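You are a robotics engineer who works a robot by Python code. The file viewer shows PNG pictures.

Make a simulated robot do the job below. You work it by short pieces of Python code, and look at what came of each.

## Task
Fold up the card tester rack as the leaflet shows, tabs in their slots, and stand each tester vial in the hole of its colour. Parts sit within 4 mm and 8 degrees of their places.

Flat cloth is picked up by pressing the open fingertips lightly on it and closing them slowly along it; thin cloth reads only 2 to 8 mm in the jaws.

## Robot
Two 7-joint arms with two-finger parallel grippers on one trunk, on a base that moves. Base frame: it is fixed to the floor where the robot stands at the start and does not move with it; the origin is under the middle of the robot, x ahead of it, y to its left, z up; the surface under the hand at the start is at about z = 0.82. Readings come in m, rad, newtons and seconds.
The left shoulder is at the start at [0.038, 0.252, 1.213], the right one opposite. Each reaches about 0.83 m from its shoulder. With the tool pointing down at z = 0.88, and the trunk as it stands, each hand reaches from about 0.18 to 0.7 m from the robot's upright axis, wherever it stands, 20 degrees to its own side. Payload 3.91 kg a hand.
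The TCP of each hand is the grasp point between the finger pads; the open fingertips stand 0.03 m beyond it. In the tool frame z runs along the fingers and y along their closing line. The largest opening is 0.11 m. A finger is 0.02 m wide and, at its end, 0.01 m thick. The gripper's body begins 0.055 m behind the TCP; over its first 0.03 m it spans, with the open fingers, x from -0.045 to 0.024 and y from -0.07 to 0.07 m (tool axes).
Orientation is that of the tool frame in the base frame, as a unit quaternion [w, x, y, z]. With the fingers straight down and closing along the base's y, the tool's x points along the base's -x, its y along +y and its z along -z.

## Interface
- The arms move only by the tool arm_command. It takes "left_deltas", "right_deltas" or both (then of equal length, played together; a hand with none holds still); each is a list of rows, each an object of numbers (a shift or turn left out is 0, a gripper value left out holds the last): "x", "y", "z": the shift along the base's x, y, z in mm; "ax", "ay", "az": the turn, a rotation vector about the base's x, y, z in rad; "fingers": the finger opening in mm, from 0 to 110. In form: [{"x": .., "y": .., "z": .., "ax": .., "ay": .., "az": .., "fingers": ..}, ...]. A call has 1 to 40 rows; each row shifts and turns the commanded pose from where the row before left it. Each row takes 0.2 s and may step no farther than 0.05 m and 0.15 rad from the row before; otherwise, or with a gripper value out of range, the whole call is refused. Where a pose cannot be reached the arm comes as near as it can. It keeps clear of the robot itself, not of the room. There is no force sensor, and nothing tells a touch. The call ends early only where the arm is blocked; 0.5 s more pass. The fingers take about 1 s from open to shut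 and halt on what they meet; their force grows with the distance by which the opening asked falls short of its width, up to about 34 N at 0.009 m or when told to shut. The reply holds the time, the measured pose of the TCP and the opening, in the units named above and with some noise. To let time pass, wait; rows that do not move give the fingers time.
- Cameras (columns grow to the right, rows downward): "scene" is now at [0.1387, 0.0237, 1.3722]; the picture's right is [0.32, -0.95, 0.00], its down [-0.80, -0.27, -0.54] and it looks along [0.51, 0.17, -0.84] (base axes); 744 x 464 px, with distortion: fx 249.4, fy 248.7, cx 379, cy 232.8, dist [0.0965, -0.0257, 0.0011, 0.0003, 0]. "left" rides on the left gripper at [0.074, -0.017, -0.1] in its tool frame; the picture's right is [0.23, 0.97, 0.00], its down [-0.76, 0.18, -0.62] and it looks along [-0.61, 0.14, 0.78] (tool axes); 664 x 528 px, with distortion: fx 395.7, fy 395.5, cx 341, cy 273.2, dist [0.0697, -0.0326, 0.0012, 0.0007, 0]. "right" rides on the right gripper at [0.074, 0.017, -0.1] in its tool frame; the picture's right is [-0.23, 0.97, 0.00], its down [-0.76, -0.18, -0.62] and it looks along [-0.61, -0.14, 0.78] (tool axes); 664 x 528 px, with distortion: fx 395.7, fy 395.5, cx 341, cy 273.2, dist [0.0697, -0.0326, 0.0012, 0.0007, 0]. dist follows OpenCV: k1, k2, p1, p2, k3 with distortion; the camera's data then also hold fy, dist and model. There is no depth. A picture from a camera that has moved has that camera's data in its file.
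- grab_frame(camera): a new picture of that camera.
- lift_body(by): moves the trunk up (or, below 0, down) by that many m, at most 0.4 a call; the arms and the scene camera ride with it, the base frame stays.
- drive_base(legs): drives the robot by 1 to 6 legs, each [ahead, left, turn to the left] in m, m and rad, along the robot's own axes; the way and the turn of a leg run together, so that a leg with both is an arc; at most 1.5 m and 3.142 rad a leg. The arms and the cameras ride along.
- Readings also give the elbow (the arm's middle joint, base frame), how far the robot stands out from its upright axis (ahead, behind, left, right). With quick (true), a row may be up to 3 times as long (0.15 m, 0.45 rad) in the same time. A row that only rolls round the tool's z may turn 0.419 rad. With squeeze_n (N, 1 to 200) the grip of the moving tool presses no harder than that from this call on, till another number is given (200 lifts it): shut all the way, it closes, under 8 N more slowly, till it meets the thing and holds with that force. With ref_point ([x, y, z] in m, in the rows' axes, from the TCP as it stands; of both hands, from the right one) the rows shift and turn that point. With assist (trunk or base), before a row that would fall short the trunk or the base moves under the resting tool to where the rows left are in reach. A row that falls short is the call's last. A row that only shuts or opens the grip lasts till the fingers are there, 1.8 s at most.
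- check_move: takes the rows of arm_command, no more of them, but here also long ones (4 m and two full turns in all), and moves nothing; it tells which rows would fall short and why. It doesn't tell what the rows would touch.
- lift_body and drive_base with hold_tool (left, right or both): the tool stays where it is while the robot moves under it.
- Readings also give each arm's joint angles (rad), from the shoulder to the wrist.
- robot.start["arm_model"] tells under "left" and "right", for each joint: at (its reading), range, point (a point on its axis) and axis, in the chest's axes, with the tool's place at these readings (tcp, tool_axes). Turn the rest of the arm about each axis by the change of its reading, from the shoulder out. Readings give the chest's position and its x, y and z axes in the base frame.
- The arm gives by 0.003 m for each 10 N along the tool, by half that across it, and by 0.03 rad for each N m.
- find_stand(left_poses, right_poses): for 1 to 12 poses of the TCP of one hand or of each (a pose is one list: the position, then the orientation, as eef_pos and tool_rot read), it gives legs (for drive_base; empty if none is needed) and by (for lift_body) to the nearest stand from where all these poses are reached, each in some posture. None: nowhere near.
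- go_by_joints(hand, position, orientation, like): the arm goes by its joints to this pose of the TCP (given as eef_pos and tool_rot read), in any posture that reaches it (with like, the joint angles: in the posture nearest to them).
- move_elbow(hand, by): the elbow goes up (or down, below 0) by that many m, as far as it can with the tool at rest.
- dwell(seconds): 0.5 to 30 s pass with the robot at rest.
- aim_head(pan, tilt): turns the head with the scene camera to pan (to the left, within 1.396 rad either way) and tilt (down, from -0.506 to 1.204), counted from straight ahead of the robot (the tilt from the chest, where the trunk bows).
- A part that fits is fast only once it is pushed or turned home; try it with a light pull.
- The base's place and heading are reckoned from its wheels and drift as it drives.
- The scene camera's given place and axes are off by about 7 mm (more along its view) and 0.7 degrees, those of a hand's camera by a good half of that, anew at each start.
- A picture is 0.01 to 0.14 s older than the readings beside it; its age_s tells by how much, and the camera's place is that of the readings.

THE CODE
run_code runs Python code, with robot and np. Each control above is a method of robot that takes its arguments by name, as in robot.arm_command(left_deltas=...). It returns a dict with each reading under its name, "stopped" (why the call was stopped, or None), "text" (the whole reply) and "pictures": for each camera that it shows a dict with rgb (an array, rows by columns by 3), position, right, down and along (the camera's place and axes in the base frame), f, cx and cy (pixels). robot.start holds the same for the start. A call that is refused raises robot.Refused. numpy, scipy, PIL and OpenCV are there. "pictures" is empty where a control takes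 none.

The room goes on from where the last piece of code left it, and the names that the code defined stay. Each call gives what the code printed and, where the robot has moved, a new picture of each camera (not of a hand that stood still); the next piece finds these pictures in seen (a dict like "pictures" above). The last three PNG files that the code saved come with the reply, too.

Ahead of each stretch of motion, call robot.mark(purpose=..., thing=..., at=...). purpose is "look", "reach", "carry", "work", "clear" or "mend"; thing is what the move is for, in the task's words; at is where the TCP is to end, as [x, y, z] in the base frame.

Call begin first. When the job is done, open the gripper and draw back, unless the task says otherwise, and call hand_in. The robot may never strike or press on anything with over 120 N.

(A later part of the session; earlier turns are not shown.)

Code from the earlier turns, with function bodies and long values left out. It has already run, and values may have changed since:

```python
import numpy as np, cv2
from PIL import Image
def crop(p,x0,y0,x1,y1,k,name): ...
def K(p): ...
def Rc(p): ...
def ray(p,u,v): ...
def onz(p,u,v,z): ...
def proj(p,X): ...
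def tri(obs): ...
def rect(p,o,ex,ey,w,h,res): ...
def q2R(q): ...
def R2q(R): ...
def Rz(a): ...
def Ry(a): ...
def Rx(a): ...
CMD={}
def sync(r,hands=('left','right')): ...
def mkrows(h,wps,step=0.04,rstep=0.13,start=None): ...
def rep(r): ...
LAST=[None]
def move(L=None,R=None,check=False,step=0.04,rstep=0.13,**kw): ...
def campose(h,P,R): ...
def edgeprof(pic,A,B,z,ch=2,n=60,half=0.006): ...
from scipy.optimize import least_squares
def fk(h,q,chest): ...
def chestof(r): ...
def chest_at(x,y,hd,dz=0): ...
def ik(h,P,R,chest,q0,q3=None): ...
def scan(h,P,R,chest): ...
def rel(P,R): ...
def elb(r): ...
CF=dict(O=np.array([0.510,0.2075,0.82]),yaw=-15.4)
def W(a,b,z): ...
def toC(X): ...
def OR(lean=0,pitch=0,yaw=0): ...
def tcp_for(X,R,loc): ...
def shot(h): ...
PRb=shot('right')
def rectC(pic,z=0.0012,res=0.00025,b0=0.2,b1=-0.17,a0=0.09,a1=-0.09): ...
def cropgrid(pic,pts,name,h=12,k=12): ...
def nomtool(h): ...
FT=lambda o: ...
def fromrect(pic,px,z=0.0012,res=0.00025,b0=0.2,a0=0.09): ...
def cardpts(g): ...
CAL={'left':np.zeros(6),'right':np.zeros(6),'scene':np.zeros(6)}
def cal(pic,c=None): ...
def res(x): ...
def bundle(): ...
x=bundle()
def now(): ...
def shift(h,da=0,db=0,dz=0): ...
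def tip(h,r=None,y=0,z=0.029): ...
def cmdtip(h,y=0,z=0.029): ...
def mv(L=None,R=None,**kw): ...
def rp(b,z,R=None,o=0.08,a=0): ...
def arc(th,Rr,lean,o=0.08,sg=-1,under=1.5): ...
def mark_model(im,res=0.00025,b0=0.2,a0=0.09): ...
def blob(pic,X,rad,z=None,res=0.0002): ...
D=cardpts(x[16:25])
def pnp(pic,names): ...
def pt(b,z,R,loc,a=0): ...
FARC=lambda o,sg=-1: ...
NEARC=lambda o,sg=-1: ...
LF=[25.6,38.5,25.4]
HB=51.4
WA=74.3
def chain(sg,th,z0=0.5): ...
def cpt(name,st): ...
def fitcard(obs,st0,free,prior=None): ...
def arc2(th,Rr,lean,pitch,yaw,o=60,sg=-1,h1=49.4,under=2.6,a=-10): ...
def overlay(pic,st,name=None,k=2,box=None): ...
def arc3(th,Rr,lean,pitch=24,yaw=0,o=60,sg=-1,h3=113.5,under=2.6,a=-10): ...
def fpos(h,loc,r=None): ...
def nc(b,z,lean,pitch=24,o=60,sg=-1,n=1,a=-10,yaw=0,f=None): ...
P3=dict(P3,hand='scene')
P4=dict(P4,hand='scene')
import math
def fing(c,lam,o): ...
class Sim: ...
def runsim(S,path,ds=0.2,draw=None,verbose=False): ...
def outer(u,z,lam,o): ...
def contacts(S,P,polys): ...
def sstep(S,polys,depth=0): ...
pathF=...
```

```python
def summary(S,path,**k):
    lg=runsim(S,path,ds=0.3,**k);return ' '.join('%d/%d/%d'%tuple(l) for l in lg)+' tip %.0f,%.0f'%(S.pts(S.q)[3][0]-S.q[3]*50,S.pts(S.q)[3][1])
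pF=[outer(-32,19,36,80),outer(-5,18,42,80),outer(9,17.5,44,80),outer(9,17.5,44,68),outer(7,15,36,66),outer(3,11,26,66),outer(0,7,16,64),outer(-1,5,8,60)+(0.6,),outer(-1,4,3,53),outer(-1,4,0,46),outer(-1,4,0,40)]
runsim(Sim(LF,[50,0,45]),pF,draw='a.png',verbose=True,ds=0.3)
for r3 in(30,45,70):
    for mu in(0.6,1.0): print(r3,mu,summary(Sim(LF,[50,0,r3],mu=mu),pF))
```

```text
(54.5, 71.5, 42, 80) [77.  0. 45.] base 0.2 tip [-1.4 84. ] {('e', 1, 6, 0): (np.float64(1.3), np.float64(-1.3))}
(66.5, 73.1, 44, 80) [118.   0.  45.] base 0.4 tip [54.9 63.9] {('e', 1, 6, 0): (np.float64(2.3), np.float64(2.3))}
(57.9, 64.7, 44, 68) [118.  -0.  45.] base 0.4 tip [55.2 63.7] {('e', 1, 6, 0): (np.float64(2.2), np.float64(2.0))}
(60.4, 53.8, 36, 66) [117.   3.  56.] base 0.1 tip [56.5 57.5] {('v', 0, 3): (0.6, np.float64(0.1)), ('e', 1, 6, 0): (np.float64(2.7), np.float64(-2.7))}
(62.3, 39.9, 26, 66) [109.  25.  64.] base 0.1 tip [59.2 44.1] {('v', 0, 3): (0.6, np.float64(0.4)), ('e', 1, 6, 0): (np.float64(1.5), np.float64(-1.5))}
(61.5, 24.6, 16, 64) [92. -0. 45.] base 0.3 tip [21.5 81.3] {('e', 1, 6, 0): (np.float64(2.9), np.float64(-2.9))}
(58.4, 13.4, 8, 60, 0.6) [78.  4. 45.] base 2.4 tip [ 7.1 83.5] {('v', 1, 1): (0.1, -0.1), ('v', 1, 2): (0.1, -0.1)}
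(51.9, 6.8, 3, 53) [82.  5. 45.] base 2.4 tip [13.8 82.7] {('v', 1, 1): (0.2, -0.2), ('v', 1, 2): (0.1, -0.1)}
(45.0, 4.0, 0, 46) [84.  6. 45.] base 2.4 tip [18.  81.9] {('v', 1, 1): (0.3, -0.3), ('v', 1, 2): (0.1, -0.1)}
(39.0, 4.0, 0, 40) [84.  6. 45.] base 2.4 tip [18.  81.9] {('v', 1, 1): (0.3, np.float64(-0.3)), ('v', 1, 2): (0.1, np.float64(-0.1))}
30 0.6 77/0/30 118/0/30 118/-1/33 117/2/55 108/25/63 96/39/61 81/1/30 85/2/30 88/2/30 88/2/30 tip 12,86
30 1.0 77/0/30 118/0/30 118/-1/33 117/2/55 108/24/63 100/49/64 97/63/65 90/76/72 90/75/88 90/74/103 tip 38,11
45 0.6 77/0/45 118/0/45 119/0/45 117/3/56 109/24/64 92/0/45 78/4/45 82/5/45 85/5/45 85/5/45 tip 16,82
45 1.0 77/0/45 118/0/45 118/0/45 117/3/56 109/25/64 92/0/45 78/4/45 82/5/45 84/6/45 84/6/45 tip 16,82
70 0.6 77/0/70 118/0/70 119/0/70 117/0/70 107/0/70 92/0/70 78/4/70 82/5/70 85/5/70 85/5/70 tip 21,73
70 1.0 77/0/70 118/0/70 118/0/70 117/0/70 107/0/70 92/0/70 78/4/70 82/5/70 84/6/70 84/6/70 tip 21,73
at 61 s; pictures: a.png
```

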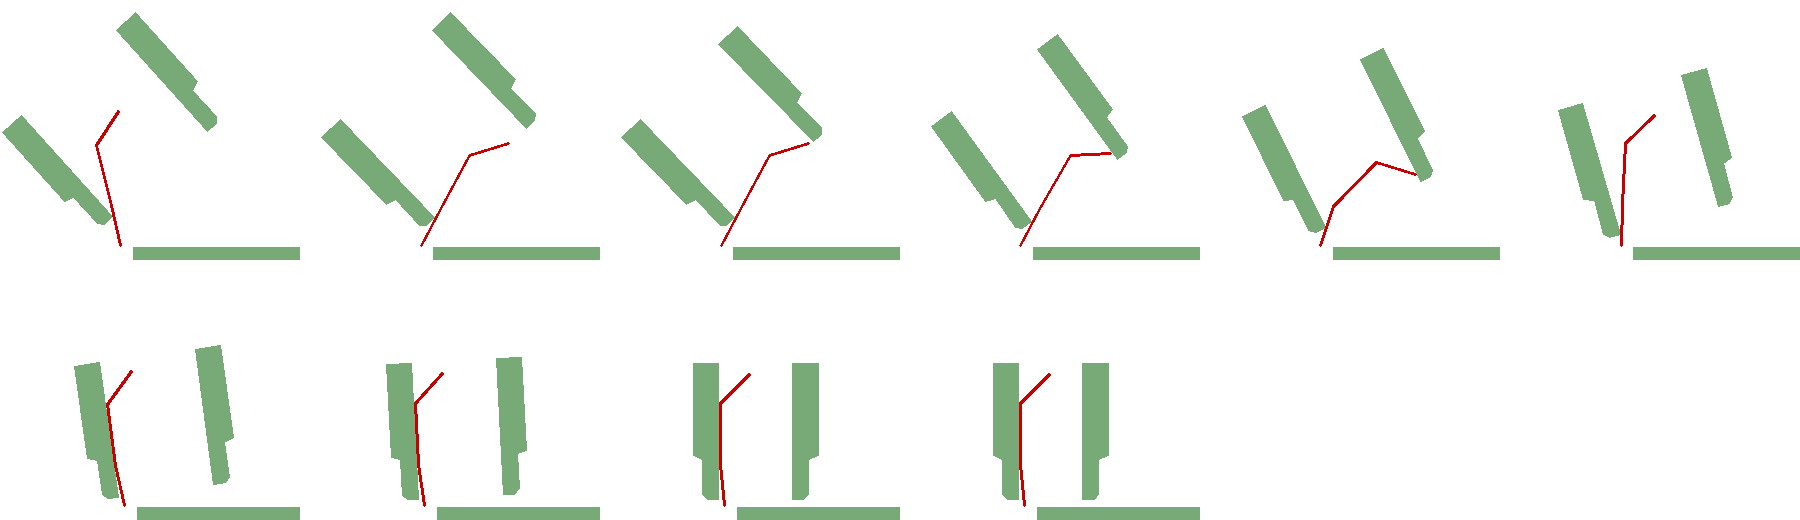

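```python
def mk(L,cfgs,d):
    """cfgs: (t1,t2,t3,(outer u,z)); inner pad's end on the distal's outer face, d from the tip"""
    out=[]
    for t1,t2,t3,(uo,zo) in cfgs:
        S=Sim(L,[0,0,0]);P=np.array(S.pts(list(np.radians([t1,t2,t3]))+[0]));e=(P[3]-P[2])/L[2];n=np.array([-e[1],e[0]])
        c=P[3]-d*e+n;v=c-[uo,zo];out.append((round(c[0],1),round(c[1],1),round(math.degrees(math.atan2(v[1],v[0])),1),round(float(np.hypot(*v)),1)))
    return out
for r3 in(45,60,75):
    pF=[outer(-32,19,25,76),outer(-5,18,40,76),outer(10,17.5,44,76),outer(10,17.5,44,66)]+mk(LF,[(120,2,r3,(10,17.5)),(128,25,r3+6,(9,14)),(128,42,r3+12,(4,9)),(115,58,(r3+105)/2,(0,6)),(100,76,88,(-1,5)),(90,86,94,(-1,6))],8)
    print(pF[4:])
    for mu in(0.5,0.8,1.2): print(r3,mu,summary(Sim(LF,[50,0,r3],mu=mu),pF,draw='a.png' if (r3,mu)==(60,0.8) else None))
```

```text
[(np.float64(49.9), np.float64(59.7), 46.6, 58.1), (np.float64(66.4), np.float64(31.5), 17.0, 60.0), (np.float64(66.3), np.float64(14.8), 5.3, 62.5), (np.float64(56.5), np.float64(12.1), 6.2, 56.8), (np.float64(45.7), np.float64(10.7), 7.0, 47.0), (np.float64(39.4), np.float64(10.9), 6.9, 40.7)]
45 0.5 76/0/45 121/0/45 121/0/45 121/0/45 126/26/54 124/43/61 109/62/72 91/82/79 85/87/91 tip 39,6
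45 0.8 76/0/45 121/0/45 121/0/45 121/0/45 126/27/53 126/43/59 111/63/69 92/85/75 85/90/87 tip 40,4
45 1.2 76/0/45 121/0/45 121/0/45 121/0/46 126/27/51 128/42/58 112/63/69 92/86/73 85/91/86 tip 40,3
[(np.float64(50.6), np.float64(55.2), 42.9, 55.4), (np.float64(64.2), np.float64(27.5), 13.7, 56.8), (np.float64(62.7), np.float64(12.0), 2.9, 58.8), (np.float64(54.4), np.float64(11.3), 5.6, 54.6), (np.float64(45.7), np.float64(10.7), 7.0, 47.0), (np.float64(39.4), np.float64(10.9), 6.9, 40.7)]
60 0.5 76/0/60 121/0/60 121/0/60 121/0/60 125/25/70 115/1/60 94/0/60 86/0/60 86/0/60 tip 17,78
60 0.8 76/0/60 121/0/60 121/0/60 121/0/61 125/26/68 122/43/76 113/54/87 98/72/91 85/83/94 tip 39,8
60 1.2 76/0/60 121/0/60 121/0/60 121/-1/63 125/27/67 126/43/72 114/57/83 98/77/86 85/89/88 tip 39,4
[(np.float64(50.1), np.float64(50.7), 39.6, 52.1), (np.float64(61.1), np.float64(24.2), 11.0, 53.1), (np.float64(58.6), np.float64(10.1), 1.2, 54.6), (np.float64(52.1), np.float64(10.7), 5.2, 52.4), (np.float64(45.7), np.float64(10.7), 7.0, 47.0), (np.float64(39.4), np.float64(10.9), 6.9, 40.7)]
75 0.5 76/0/75 121/0/75 121/0/75 121/0/76 125/23/86 116/0/75 93/0/75 86/0/75 86/0/75 tip 20,72
75 0.8 76/0/75 121/0/75 121/0/75 121/0/77 125/25/84 116/7/78 93/0/75 86/0/75 86/0/75 tip 20,72
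75 1.2 76/0/75 121/0/75 121/0/75 121/0/77 125/26/82 119/31/92 93/0/75 86/0/75 86/0/75 tip 20,72
at 61 s; pictures: a.png
```

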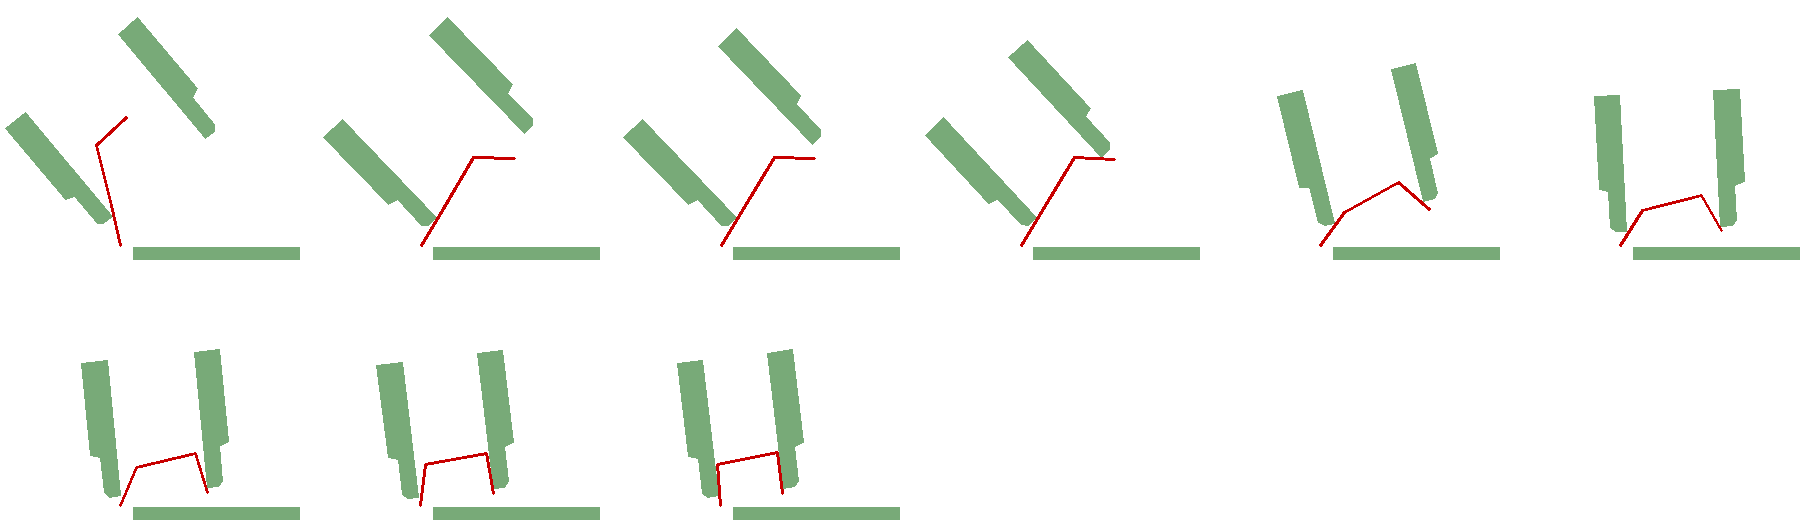

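```python
def io(i,o,*x):
    v=np.array(i,float)-o;return (i[0],i[1],round(math.degrees(math.atan2(v[1],v[0])),1),round(float(np.hypot(*v)),1))+x
pre=[outer(-32,19,25,76),outer(-5,18,40,76),outer(10,17.5,44,76)]
cr=[io((46,60),(10,17.5)),io((55,46),(9,16)),io((60,32),(7,13)),io((61,19),(3,8)),io((57,12),(0,5),0.6),io((51,10),(-1,5)),io((45,9),(-1,6)),io((39.5,8),(-1,7))]
print(cr)
for r3,mu,du in[(45,0.8,0),(30,0.5,0),(30,1.2,0),(45,0.5,2),(45,1.2,2),(45,0.5,-2),(45,1.2,-2),(60,0.5,2),(60,1.2,-2)]:
    pp=[(w[0]+du,)+w[1:] for w in pre+cr]
    print(r3,mu,du,summary(Sim(LF,[50,0,r3],mu=mu),pp,draw='a.png' if (r3,mu,du)==(45,0.8,0) else None))
print('hardening',summary(Sim(LF,[50,0,45],mu=0.8,hard=0.3,ty=30),pre+cr))
```

```text
[(46, 60, 49.7, 55.7), (55, 46, 33.1, 54.9), (60, 32, 19.7, 56.3), (61, 19, 10.7, 59.0), (57, 12, 7.0, 57.4, 0.6), (51, 10, 5.5, 52.2), (45, 9, 3.7, 46.1), (39.5, 8, 1.4, 40.5)]
45 0.8 0 76/0/45 121/0/45 121/0/45 122/16/54 122/34/56 123/47/58 121/59/60 104/83/44 87/104/35 90/95/70 tip 45,-2
30 0.5 0 76/0/30 121/0/30 121/3/31 122/21/37 122/38/39 124/52/43 121/64/42 106/87/26 90/107/18 88/117/-1 tip 57,-0
30 1.2 0 76/0/30 121/0/30 120/-20/81 121/-2/85 121/17/85 115/42/78 103/66/69 94/78/72 89/81/83 89/81/97 tip 39,7
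45 0.5 2 82/0/45 126/0/45 126/0/45 127/11/49 128/26/55 128/41/57 123/56/62 105/83/44 88/104/35 90/95/70 tip 45,-2
45 1.2 2 82/0/45 126/0/45 126/0/45 127/10/51 128/25/56 128/41/58 136/35/76 111/75/51 88/104/36 90/94/71 tip 45,-2
45 0.5 -2 71/0/45 116/0/45 116/4/47 116/23/55 116/41/55 119/53/59 113/69/58 104/83/48 87/102/41 89/95/71 tip 44,-2
45 1.2 -2 71/0/45 116/0/45 115/-14/83 115/5/86 114/26/84 106/53/72 105/64/71 96/74/75 91/79/85 89/81/96 tip 39,7
60 0.5 2 82/0/60 126/0/60 126/0/60 126/6/62 127/21/67 127/34/73 123/47/79 114/60/85 104/73/89 90/90/88 tip 39,0
60 1.2 -2 71/0/60 116/0/60 116/0/60 116/18/67 115/36/68 119/46/73 115/60/76 111/67/76 99/82/78 90/91/84 tip 41,-1
hardening 76/0/45 121/0/45 121/0/45 122/16/54 121/34/55 116/54/54 108/70/57 98/82/61 91/90/70 89/92/85 tip 40,-0
at 61 s; pictures: a.png
```

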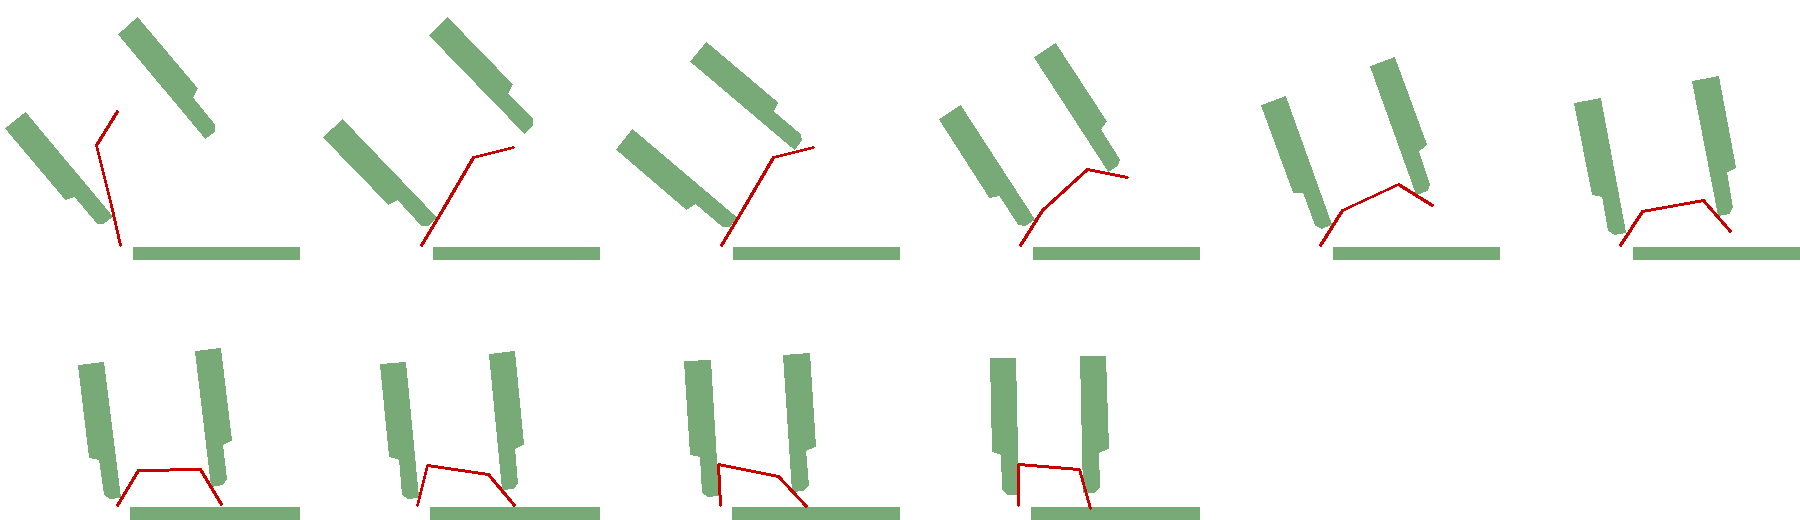

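```python
CFsave=dict(CF);CF['O']=np.array([x[12],x[13],0.8217])
names=['hB1','hB0','hBm','hF1','hF0','hFm']
ob=[]
for n in names:
    g=blob(P3,[*D[n],0.0005],(0.017,0.017));ob.append((P3,W(*D[n],0.0005),proj(P3,W(*g))[0]))
for n in['hB0','hBm','hFm']:
    g=blob(P4,[*D[n],0.0005],(0.017,0.017));ob.append((P4,W(*D[n],0.0005),proj(P4,W(*g))[0]))
CF.update(CFsave)
vs={'blue':[(P3,(404.5,247)),(P4,(404,241)),(PRb,(144,281))],'red':[(P3,(425.5,255.5)),(P4,(430.5,251)),(PRb,(67,315))],'purple':[(P3,(451.5,250)),(P4,(463,243)),(PRb,(62,386))]}
def f(v):
    e=[(proj(cal(pc,v[:6]),X)[0]-uv)/0.4 for pc,X,uv in ob]
    for i,(n,l) in enumerate(vs.items()):
        X=np.r_[v[7+2*i:9+2*i],v[6]]
        e+=[(proj(cal(pc,v[:6]) if pc['hand']=='scene' else cal(pc),X)[0]-uv)/1.0 for pc,uv in l]
    return np.r_[np.concatenate(e),v[:3]/0.007,v[3:6]/0.012]
o=least_squares(f,np.r_[np.zeros(6),0.89,0.47,0,0.47,-0.05,0.52,-0.1],x_scale=0.001);print(o.x,o.fun.round(1));CAL['scene']=o.x[:6]
ZV=o.x[6]
Image.fromarray(np.hstack([rect(cal(P4),[0.60,0.06,z],[0,-1,0],[-1,0,0],0.22,0.2,0.00025) for z in(ZV,0.843)])).save('a.png')
print([onz(cal(PRb),u,v,z) for u,v,z in[(196,162,0.82),(269,260,0.82),(185,179,0.843)]])
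```

```text
[-0.0063  0.0039 -0.0011  0.0084  0.0075  0.0034  0.8934  0.469  -0.0031  0.4665 -0.0516  0.5043 -0.101 ] [ 0.1  0.2  0.3  0.1  0.6 -0.1 -0.8  0.1 -0.3 -0.8 -0.6 -1.1  0.4 -0.4  0.7 -0.9 -1.5  4.1  0.7  0.6  1.  -1.   0.2 -0.6  0.  -0.1  0.2 -1.3 -0.2 -0.2 -0.1
 -0.6  0.3 -0.8 -0.2 -0.3 -0.9  0.6 -0.2  0.7  0.6  0.3]
[array([0.4496, 0.0226, 0.82  ]), array([0.5291, 0.0185, 0.82  ]), array([0.4494, 0.0223, 0.843 ])]
at 61 s; pictures: a.png
```

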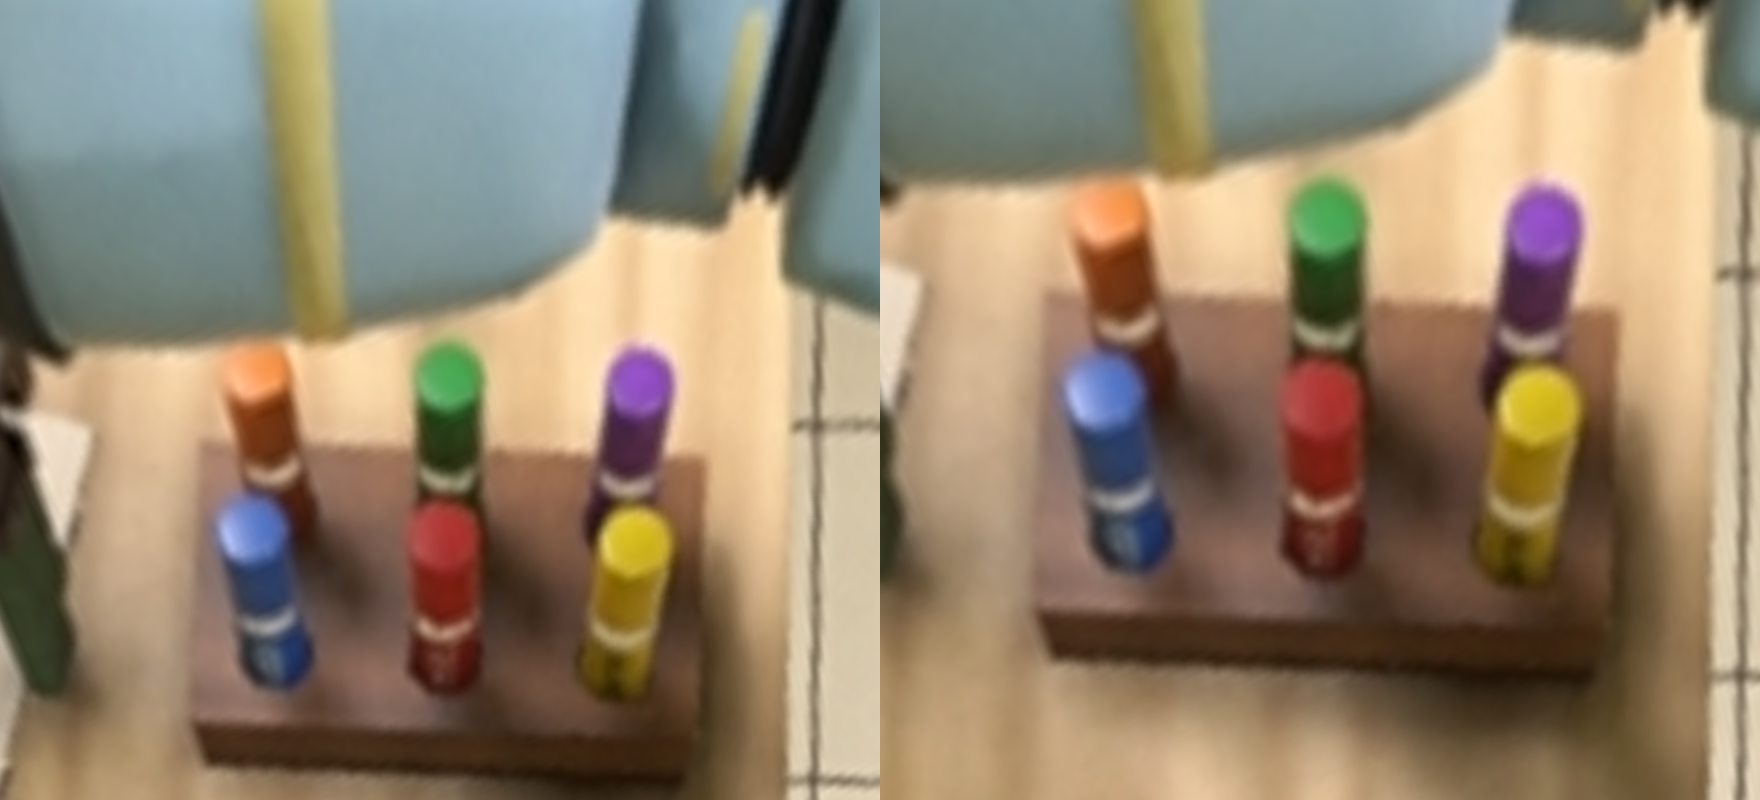

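```python
def boxpts(x0,x1,y0,y1,z0,z1,ds=0.006):
    g=np.stack(np.meshgrid(*[np.linspace(a,b,max(2,int((b-a)/ds)+2)) for a,b in((x0,x1),(y0,y1),(z0,z1))],indexing='ij'),-1)
    m=np.zeros(g.shape[:3],bool);m[[0,-1]]=m[:,[0,-1]]=m[:,:,[0,-1]]=True;return g[m]
def handpts(h,o):
    cy=-0.017 if h=='left' else 0.017
    fi=[boxpts(-.01,.01,*sorted([sg*o/2,sg*(o/2+t)]),z0,z1,0.004) for sg in(1,-1) for t,z0,z1 in((.01,.005,.03),(.016,-.055,.005))]
    sp=np.random.RandomState(0).randn(300,3);sp=sp/np.linalg.norm(sp,axis=1)[:,None]*0.06+[0,0,-0.19]
    return dict(fingers=np.vstack(fi),body=np.vstack([boxpts(-.045,.024,-.07,.07,-.085,-.055),boxpts(-.045,.03,-.062,.062,-.125,-.085),sp]),cam=boxpts(.055,.10,cy-.022,cy+.022,-.135,-.09))
VIAL=dict(blue=[0.469,-0.003],red=[0.4665,-0.0516],yellow=[0.465,-0.099],orange=[0.507,-0.004],green=[0.506,-0.052],purple=[0.504,-0.101])
CYL={n:[*v,0.009,0.8934] for n,v in VIAL.items()}
pk=onz(cal(P4),277,241.5,0.885);CYL['pink']=[pk[0],pk[1],0.024,0.888];CYL['tan']=[0.587,-0.032,0.022,0.89];CYL['lilac']=[0.715,0.30,0.025,0.89]
BOX=dict(stand=[0.449,0.53,-0.125,0.023,0.845],tray=[0.625,0.95,-0.135,0.235,0.89],wall=[-1,2,0.47,1,2])
def clear(h,P,R,o,skip=()):
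    out={}
    for part,X in handpts(h,o*1e-3).items():
        X=R.apply(X)+P;d={}
        for n,(cx,cy,rr,zt) in CYL.items(): d[n]=np.hypot(np.maximum(np.hypot(X[:,0]-cx,X[:,1]-cy)-rr,0),np.maximum(X[:,2]-zt,0)).min()
        for n,(x0,x1,y0,y1,zt) in BOX.items(): d[n]=np.linalg.norm(np.c_[np.maximum(0,np.maximum(x0-X[:,0],X[:,0]-x1)),np.maximum(0,np.maximum(y0-X[:,1],X[:,1]-y1)),np.maximum(X[:,2]-zt,0)],axis=1).min()
        if part!='fingers': d['table']=X[:,2].min()-0.82
        for n,v in d.items():
            if n not in skip: out[part+'-'+n]=v
    k=min(out,key=out.get);return '%s %.0f'%(k,out[k]*1e3)
from scipy.spatial import cKDTree
def hh(L,R):
    A=np.vstack(list(handpts('left',L[2]*1e-3).values()));B=np.vstack(list(handpts('right',R[2]*1e-3).values()))
    return round(cKDTree(L[1].apply(A)+L[0]).query(R[1].apply(B)+R[0])[0].min()*1e3)
def tc(b,z,lean,o,pitch=0,a=0,n=1,yaw=0):
    R=OR(lean,pitch,yaw);return (pt(b,z,R,[0,0,29],a),R,o,n)
SH=-55
g1=[tc(-82,60,-32,44,12,-8,3),tc(-94.5,53,-25,20,0,0,2)]
sh=[tc(-94.5+SH*f,53,-25+10*f,0) for f in(0.33,0.67,1)]
crs=[tc(-105+SH,40,-10,0),tc(-112.5+SH,25,-2,0),tc(-115.3+SH,13,6,0),tc(-115.3+SH,6.5,13,0),tc(-114.8+SH,5.5,20,0)]
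lh=tc(36+SH,7.5,28,0,n=5)
for w in g1+sh+crs: print(np.round(w[0],3),clear('right',*w[:3]),hh(lh,w))
print(clear('left',*lh[:3]))
move(L=[lh],R=g1+sh+crs,check=True)
r=LAST[0];q0=np.array(r['left_joint angles'])
for q3 in(-0.69,-0.55,-0.45):
    q,e,pts=ik('left',lh[0],lh[1],chestof(r),q0,q3);print(q.round(2),e.round(3),pts[3])
```

```text
[0.477 0.131 0.906] body-blue 41 25
[0.488 0.118 0.901] body-orange 33 43
[0.483 0.102 0.902] body-orange 34 53
[0.479 0.086 0.902] body-blue 39 63
[0.474 0.07  0.903] body-blue 44 73
[0.472 0.062 0.89 ] fingers-stand 35 67
[0.471 0.058 0.876] fingers-stand 24 59
[0.472 0.06  0.863] fingers-stand 21 48
[0.472 0.063 0.856] fingers-stand 21 37
[0.473 0.067 0.854] fingers-stand 22 21
body-table 50
13 rows right hand would fall short: row 13 (row 13: the arm would meet the robot's body; short by 0.002 m and 0.052 rad; no clear posture reaches the last pose from here; it does with the base 0.1 m ahead and 0.0 to the left; it does with the tool turned by [0.227, 0.122, -0.07] rad about the base axes; with assist the robot looks for a place from which the rows are in reach)
[ 1.36  0.68 -0.69  1.48  1.48 -1.79  0.19] 0.0 [0.2471 0.3754 0.9531]
[ 1.3   0.61 -0.55  1.48  1.38 -1.88  0.17] 0.0 [0.2486 0.3585 0.9335]
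[ 1.26  0.55 -0.45  1.48  1.3  -1.95  0.16] 0.0 [0.2506 0.3439 0.9199]
at 61 s; pictures: scene
```

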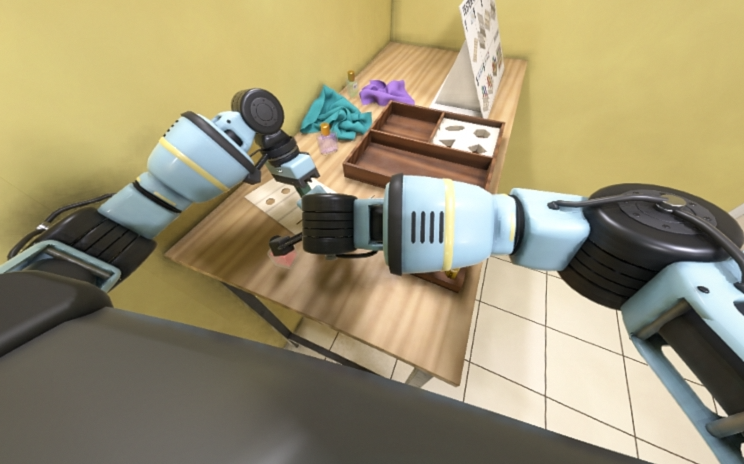

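```python
SH=-62
g1=[tc(-68,47,-35,60,19,-11),tc(-77,55,-33,52,13,-8),tc(-86,57,-29,38,6,-4),tc(-94.5,53,-25,24,0,0),tc(-94.5,53,-25,0)]
sh=[tc(-94.5+SH*f,53,-25+10*f,0) for f in(0.2,0.5,0.8,1)]
crs=[tc(-105+SH,40,-10,0),tc(-112.5+SH,25,-2,0),tc(-115.3+SH,13,6,0),tc(-115.3+SH,6.5,13,0),tc(-114.6+SH,5.5,20,0)]
lh=tc(36+SH,9,28,0,n=4)
lw=[(shift('left',dz=0.010),None,0,1)]
move(L=lw+[(None,None,0,4),lh],R=g1+sh+crs,check=True)
robot.mark(purpose="reach",thing="card tester rack, front inner wall",at=list(g1[-1][0]))
r=mv(L=lw,R=g1,squeeze_n=15)
A1=shot('right');A2=shot('left');Image.fromarray(A2['rgb']).save('a.png')
```

```text
14 rows every row is in reach
t 64.3 stopped None
left [0.5196, 0.2383, 0.8556] err mm [-1.6 -0.3 -1.8] deg [ 0.1 -0.2 -0.3] open 0.0 q [1.398, 0.703, -0.724, 1.482, 1.414, -1.801, 0.162] elbow [0.2507, 0.3825, 0.9638]
right [0.486, 0.1198, 0.9003] err mm [-1.7  1.8 -0.6] deg [ 0.  -0.1  0.4] open 0.0008 q [1.908, -0.01, -1.503, 1.471, -1.881, 1.206, -1.241] elbow [0.4465, -0.2668, 1.0591]
chest [0.0752, -0.0996, 1.1223] [0.8678, 0.1243, -0.4812] base [0.0259, -0.1008, 0.144]
at 64 s; pictures: scene, right, left, a.png
```

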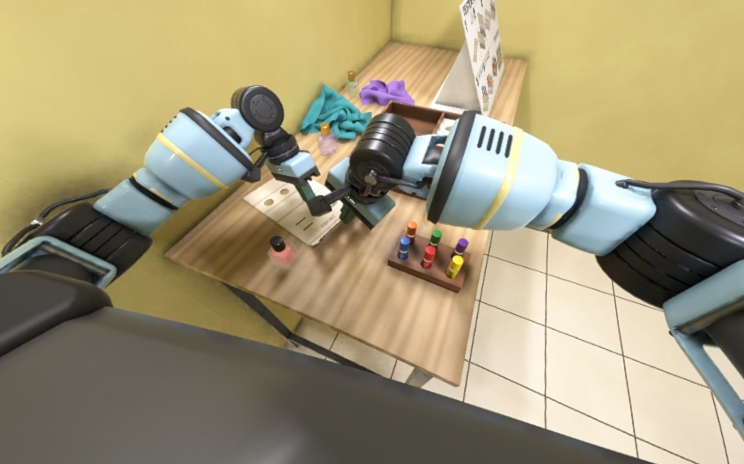

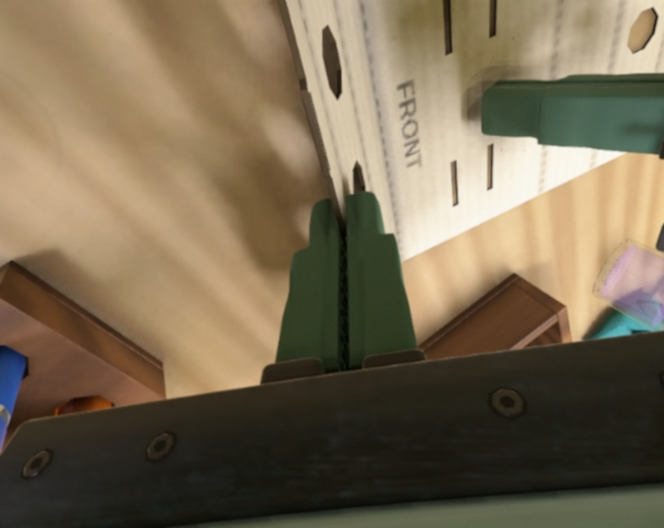

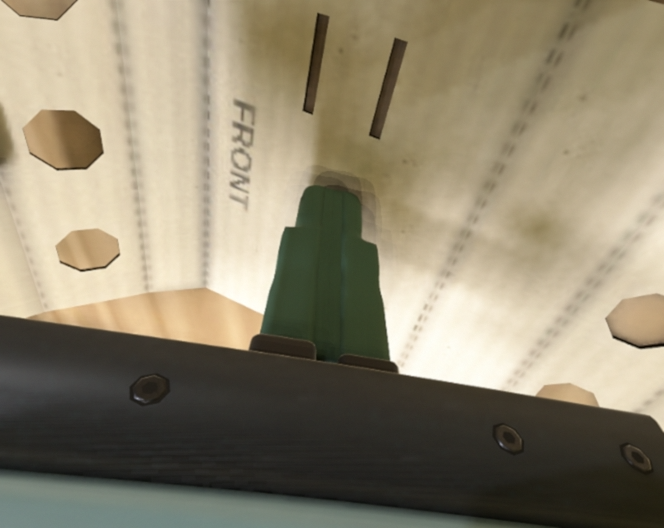

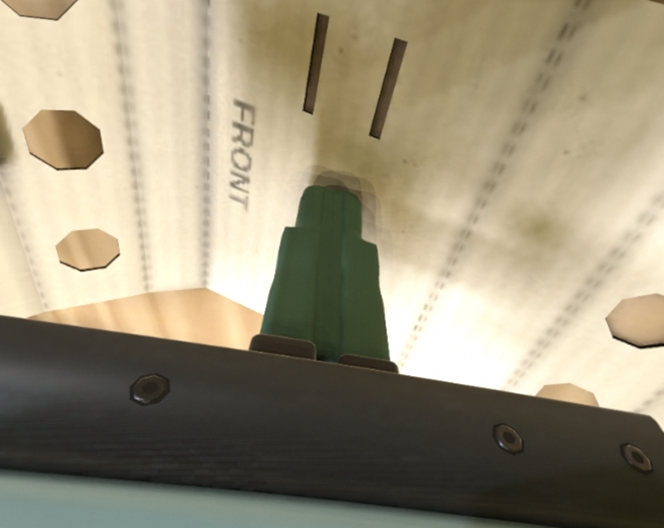

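```python
obs=[(A1,(-1,0,WA),(402,261)),(A1,(-1,1,-45.5,19.4),(331.5,62)),(A1,(0,-12.05,-26),(449,53)),(A1,(0,12.05,-26),(492.5,36)),(A1,(0,-12.05,39.6),(454.5,183)),(A1,(0,12.05,39.6),(490,166.5)),
(A2,(-1,1,WA),(146,293)),(A2,(-1,0,WA),(206,288)),(A2,(-1,2,WA),(46,314)),(A2,(0,-12.05,-26),(308.5,112)),(A2,(0,12.05,-26),(375,137)),(A2,(0,12.05,-53.2),(401,39.5)),(A2,(-1,1,0,19.4),(63,139.5)),(A2,(-1,1,45.5,19.4),(87.5,249))]
st=fitcard(obs,[0,0,0,45,5,14,0,0,0],[0,1,2,3,4])
h3=toC(cpt((-1,2,0),st))*1e3;tp=fpos('right',[0,0,29]);print(h3,tp)
r=LAST[0];print('h3 in tool',q2R(r['right_tool_rot']).inv().apply(cpt((-1,2,0),st)-r['right_eef_pos'])*1e3)
r=robot.move_elbow(hand='left',by=-0.03);LAST[0]=r;rep(r)
```

```text
state [-2.7  3.2  0.3 39.2 18.  14.   0.   0.   0. ] res [ 2.   0.8  2.1  2.9  2.1  1.8  2.   1.8  1.9  1.6  1.8  1.9  0.3 -2.7 -1.6  0.3 -1.7 -0.7 -0.8 -1.4  0.  -1.6  1.2 -2.3 -0.2 -0.7 -0.2  0.3]
[ -2.2825 -88.9024  49.0481] [ -2.1866 -93.1956  52.4249]
h3 in tool [ 0.0662  2.4599 33.8773]
t 65.1 stopped None
left [0.5196, 0.2382, 0.8553] err mm [-1.6 -0.4 -2.1] deg [-0.  -0.2 -0.2] open 0.0 q [1.302, 0.599, -0.515, 1.48, 1.26, -1.936, 0.127] elbow [0.2506, 0.3572, 0.9368]
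right [0.4859, 0.1195, 0.9002] err mm [-1.8  1.5 -0.7] deg [0.2 0.  0.3] open 0.0007 q [1.906, -0.01, -1.503, 1.471, -1.881, 1.206, -1.241] elbow [0.4465, -0.2668, 1.0591]
chest [0.0751, -0.0998, 1.1227] [0.868, 0.1244, -0.4807] base [0.0259, -0.1009, 0.144]
at 65 s; pictures: scene
```

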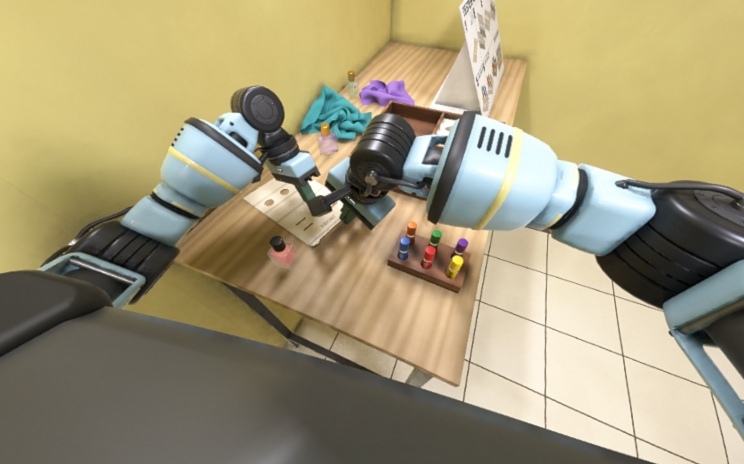

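```python
def h3p(b,z,lean,n=1,sg=-1,loc=(0,1.2,33.9),a=-1):
    R=OR(lean);return (pt(b,z,R,loc,a),R,None,n)
SH=-62;b1=-HB+SH+1
sh=[h3p(-90+(SH-3)*f,49-3*f,-25+8*f) for f in(0.15,0.45,0.8,1)]
crs=[h3p(b1-63.5*np.cos(np.radians(t)),0.5+63.5*np.sin(np.radians(t))+dz,l) for t,l,dz in[(35,-11,0),(22,-4,0),(11,3,0),(3,9,0),(0,15,-0.5),(0,20,-0.8)]]
robot.mark(purpose="work",thing="card tester rack, front inner wall",at=list(crs[-1][0]))
r=mv(L=[tc(-2,11,25,0,n=2),tc(36+SH,9.5,28,0,n=3)],R=sh+crs)
A1=shot('right');A2=shot('left')
```

```text
t 67.4 stopped None
left [0.5102, 0.2074, 0.8572] err mm [-2.8 -1.5  0.5] deg [ 0.1  0.1 -0.3] open 0.0 q [1.311, 0.63, -0.604, 1.504, 1.419, -1.845, 0.201] elbow [0.2476, 0.3634, 0.9373]
right [0.4687, 0.0605, 0.8558] err mm [-2.3 -1.2  2.2] deg [ 2.4 -0.6 -0.1] open 0.0007 q [1.953, -0.286, -1.67, 1.002, -1.588, 1.759, -1.429] elbow [0.4144, -0.1834, 1.0741]
chest [0.0737, -0.0996, 1.1243] [0.8687, 0.1243, -0.4796] base [0.0259, -0.1009, 0.144]
at 67 s; pictures: scene, right, left
```

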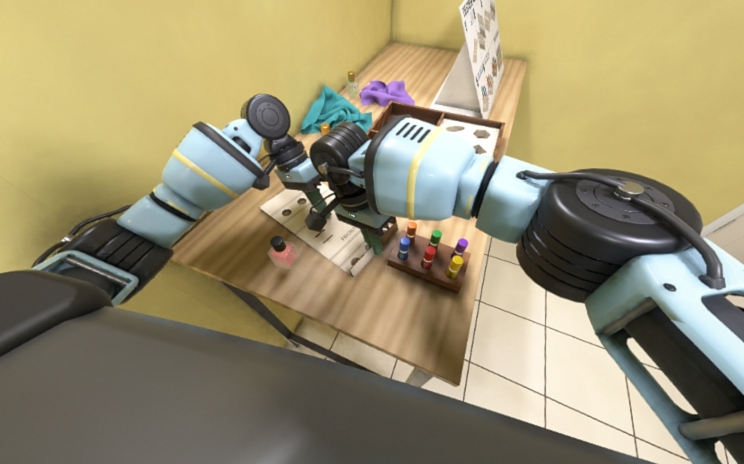

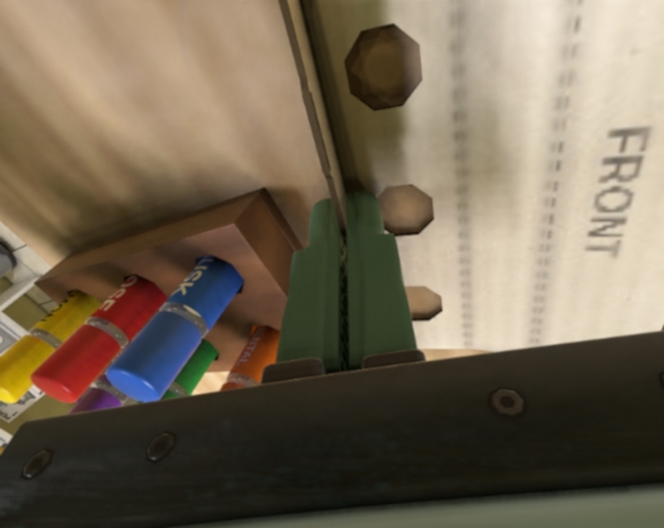

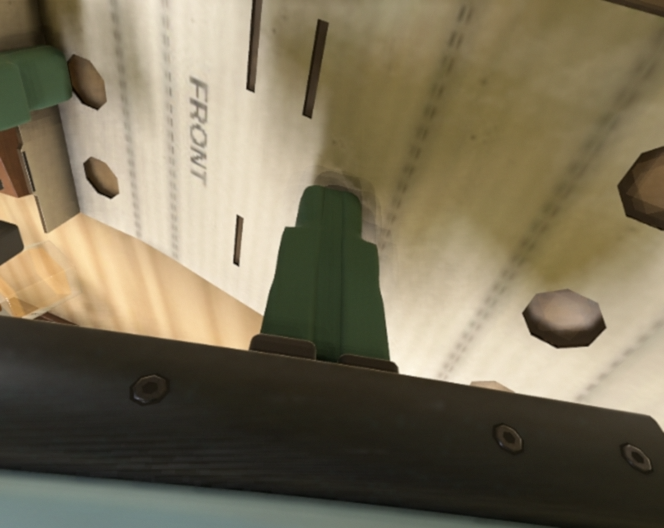

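```python
obs=[(A1,(-1,1,-45.5,19.4),(384,66)),(A1,(-1,1,0,19.4),(406,209)),
(A2,(-1,0,WA),(178,260)),(A2,(-1,1,WA),(138,238)),(A2,(-1,2,WA),(80,213)),(A2,(-1,3,WA),(48,233)),(A2,(0,-12.05,-26),(251,91)),(A2,(0,12.05,-26),(308,116)),(A2,(0,12.05,-53.2),(323,21)),(A2,(0,-12.05,39.6),(238,240)),(A2,(-1,1,0,19.4),(87,81)),(A2,(-1,1,45.5,19.4),(101,177))]
st=fitcard(obs,[0,-62,0,0,0,107,0,0,0],[0,1,2,3,4,5])
CF['O']=W(st[0]*1e-3,st[1]*1e-3,0);CF['yaw']+=st[2];print(CF)
sync(LAST[0],('right',))
print(toC(CMD['right'][0]+CMD['right'][1].apply([0,.0012,.0339]))*1e3,cmdtip('left'))
b1=-HB
up=[h3p(b1-63.5*np.cos(np.radians(t)),0.5+63.5*np.sin(np.radians(t)),l,a=0) for t,l in[(8,12),(20,7),(33,3),(45,0)]]
r=mv(R=up)
r=mv(L=[tc(35,2.0,28,0,n=2)],R=[(None,None,60,1)])
A1=shot('right');A2=shot('left')
```

```text
state [ -0.8 -58.3  -0.2  -0.7   5.1 105.5   0.    0.    0. ] res [ 3.4 -1.2  0.4 -1.5 -4.8  1.3 -0.5  1.9  1.1 -1.2 -0.7  2.4 -1.7 -1.4 -1.2 -1.  -0.2 -0.5 -0.8  0.9 -1.4  2.   0.2  1.2]
{'O': array([0.4999, 0.1649, 0.8216]), 'yaw': np.float64(-15.77467868794275)}
[  -1.6029 -118.0585    1.511 ] [ 0.692  32.2687  9.5   ]
t 68.7 stopped None
left [0.5104, 0.2075, 0.857] err mm [-2.6 -1.4  0.3] deg [ 0.1  0.1 -0.3] open 0.0 q [1.311, 0.63, -0.604, 1.504, 1.419, -1.845, 0.201] elbow [0.2476, 0.3634, 0.9373]
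right [0.4746, 0.071, 0.8984] err mm [ 1.2 -0.1 -2.5] deg [-0.4 -0.1  0.1] open 0.0009 q [2.0, -0.112, -1.562, 1.307, -1.644, 1.573, -1.309] elbow [0.4429, -0.2346, 1.0909]
chest [0.0741, -0.0995, 1.1242] [0.8684, 0.1243, -0.48] base [0.0259, -0.1008, 0.144]
t 69.5 stopped None
left [0.5116, 0.2092, 0.8518] err mm [-1.5 -2.5  2.6] deg [-0.3 -0.1 -0.1] open 0.0 q [1.337, 0.663, -0.668, 1.494, 1.464, -1.794, 0.188] elbow [0.2461, 0.3738, 0.9472]
right [0.4736, 0.0706, 0.8986] err mm [ 0.2 -0.5 -2.3] deg [-0.4 -0.1  0.1] open 0.0596 q [2.0, -0.112, -1.562, 1.309, -1.644, 1.574, -1.307] elbow [0.4429, -0.2346, 1.0909]
chest [0.0739, -0.1001, 1.1233] [0.8684, 0.1245, -0.4799] base [0.0259, -0.1009, 0.144]
at 70 s; pictures: scene, right, left
```

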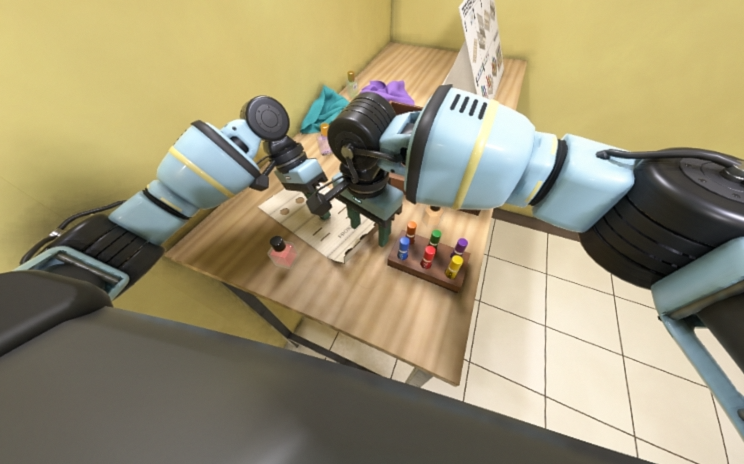

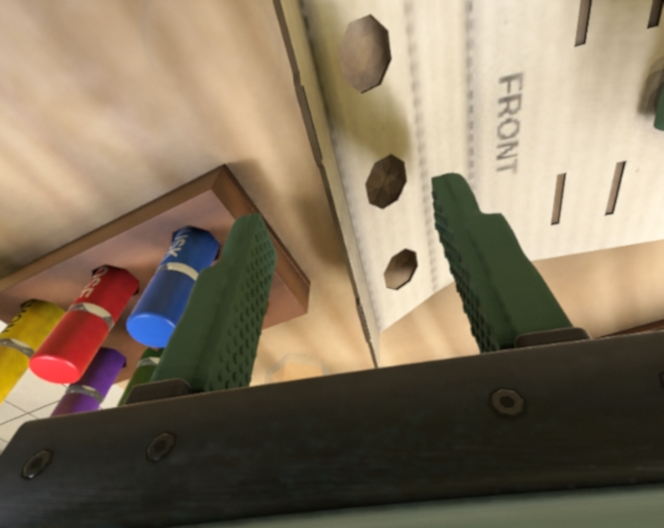

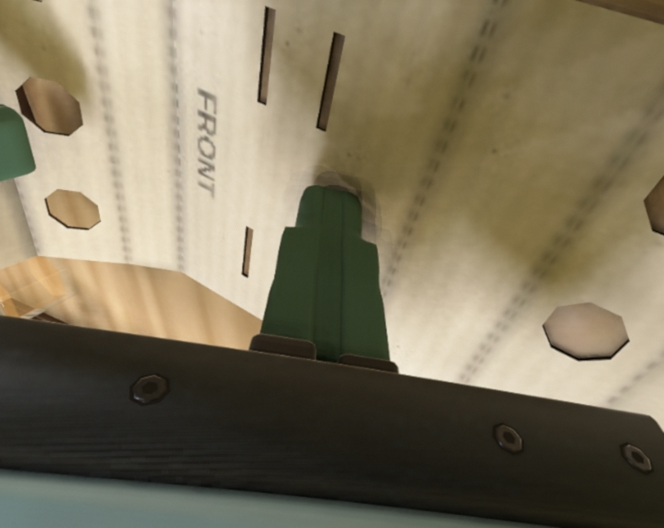

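```python
obs=[(A1,(-1,1,-45.5,19.4),(365.5,53.5)),(A1,(-1,1,0,19.4),(385.5,181.5)),(A1,(-1,1,45.5,19.4),(401,269.5)),(A1,(-1,2,WA),(381,331)),(A1,(0,-12.05,-26),(580,44.5)),(A1,(0,-12.05,39.6),(558.5,198.5)),(A1,(0,12.05,39.6),(615.5,188)),(A1,(-1,3,-26),(322,165)),(A1,(-1,3,-53),(299,70)),
(A2,(-1,0,WA),(182,272)),(A2,(-1,1,WA),(127,265)),(A2,(-1,2,WA),(37,256)),(A2,(0,-12.05,-26),(262.5,103)),(A2,(0,12.05,-26),(322,129)),(A2,(0,12.05,-53.2),(339,33)),(A2,(0,-12.05,39.6),(247,251.5)),(A2,(-1,1,0,19.4),(49.5,106)),(A2,(-1,1,45.5,19.4),(73,209))]
st=fitcard(obs,[0,0,0,25,0,55,0,0,0],[0,1,2,3,4,5])
Image.fromarray(np.hstack([overlay(A1,st,box=(200,0,664,400)),overlay(A2,st,box=(0,0,400,400))])).save('a.png')
```

```text
state [ 1.   8.7 -0.1 32.2  2.1 51.5  0.   0.   0. ] res [ 0.9  0.4  1.2 -0.1  0.  -0.7 -1.8  0.8 -0.5 -0.4 -1.   1.3 -1.2  1.3  2.   3.7 -1.6 -1.8 -0.3 -0.9  0.8 -0.9  1.7 -1.4  0.1 -1.5 -0.2 -1.1  1.6 -0.3  0.6
  0.8  0.5  0.7  0.1  0.6]
at 70 s; pictures: a.png
```

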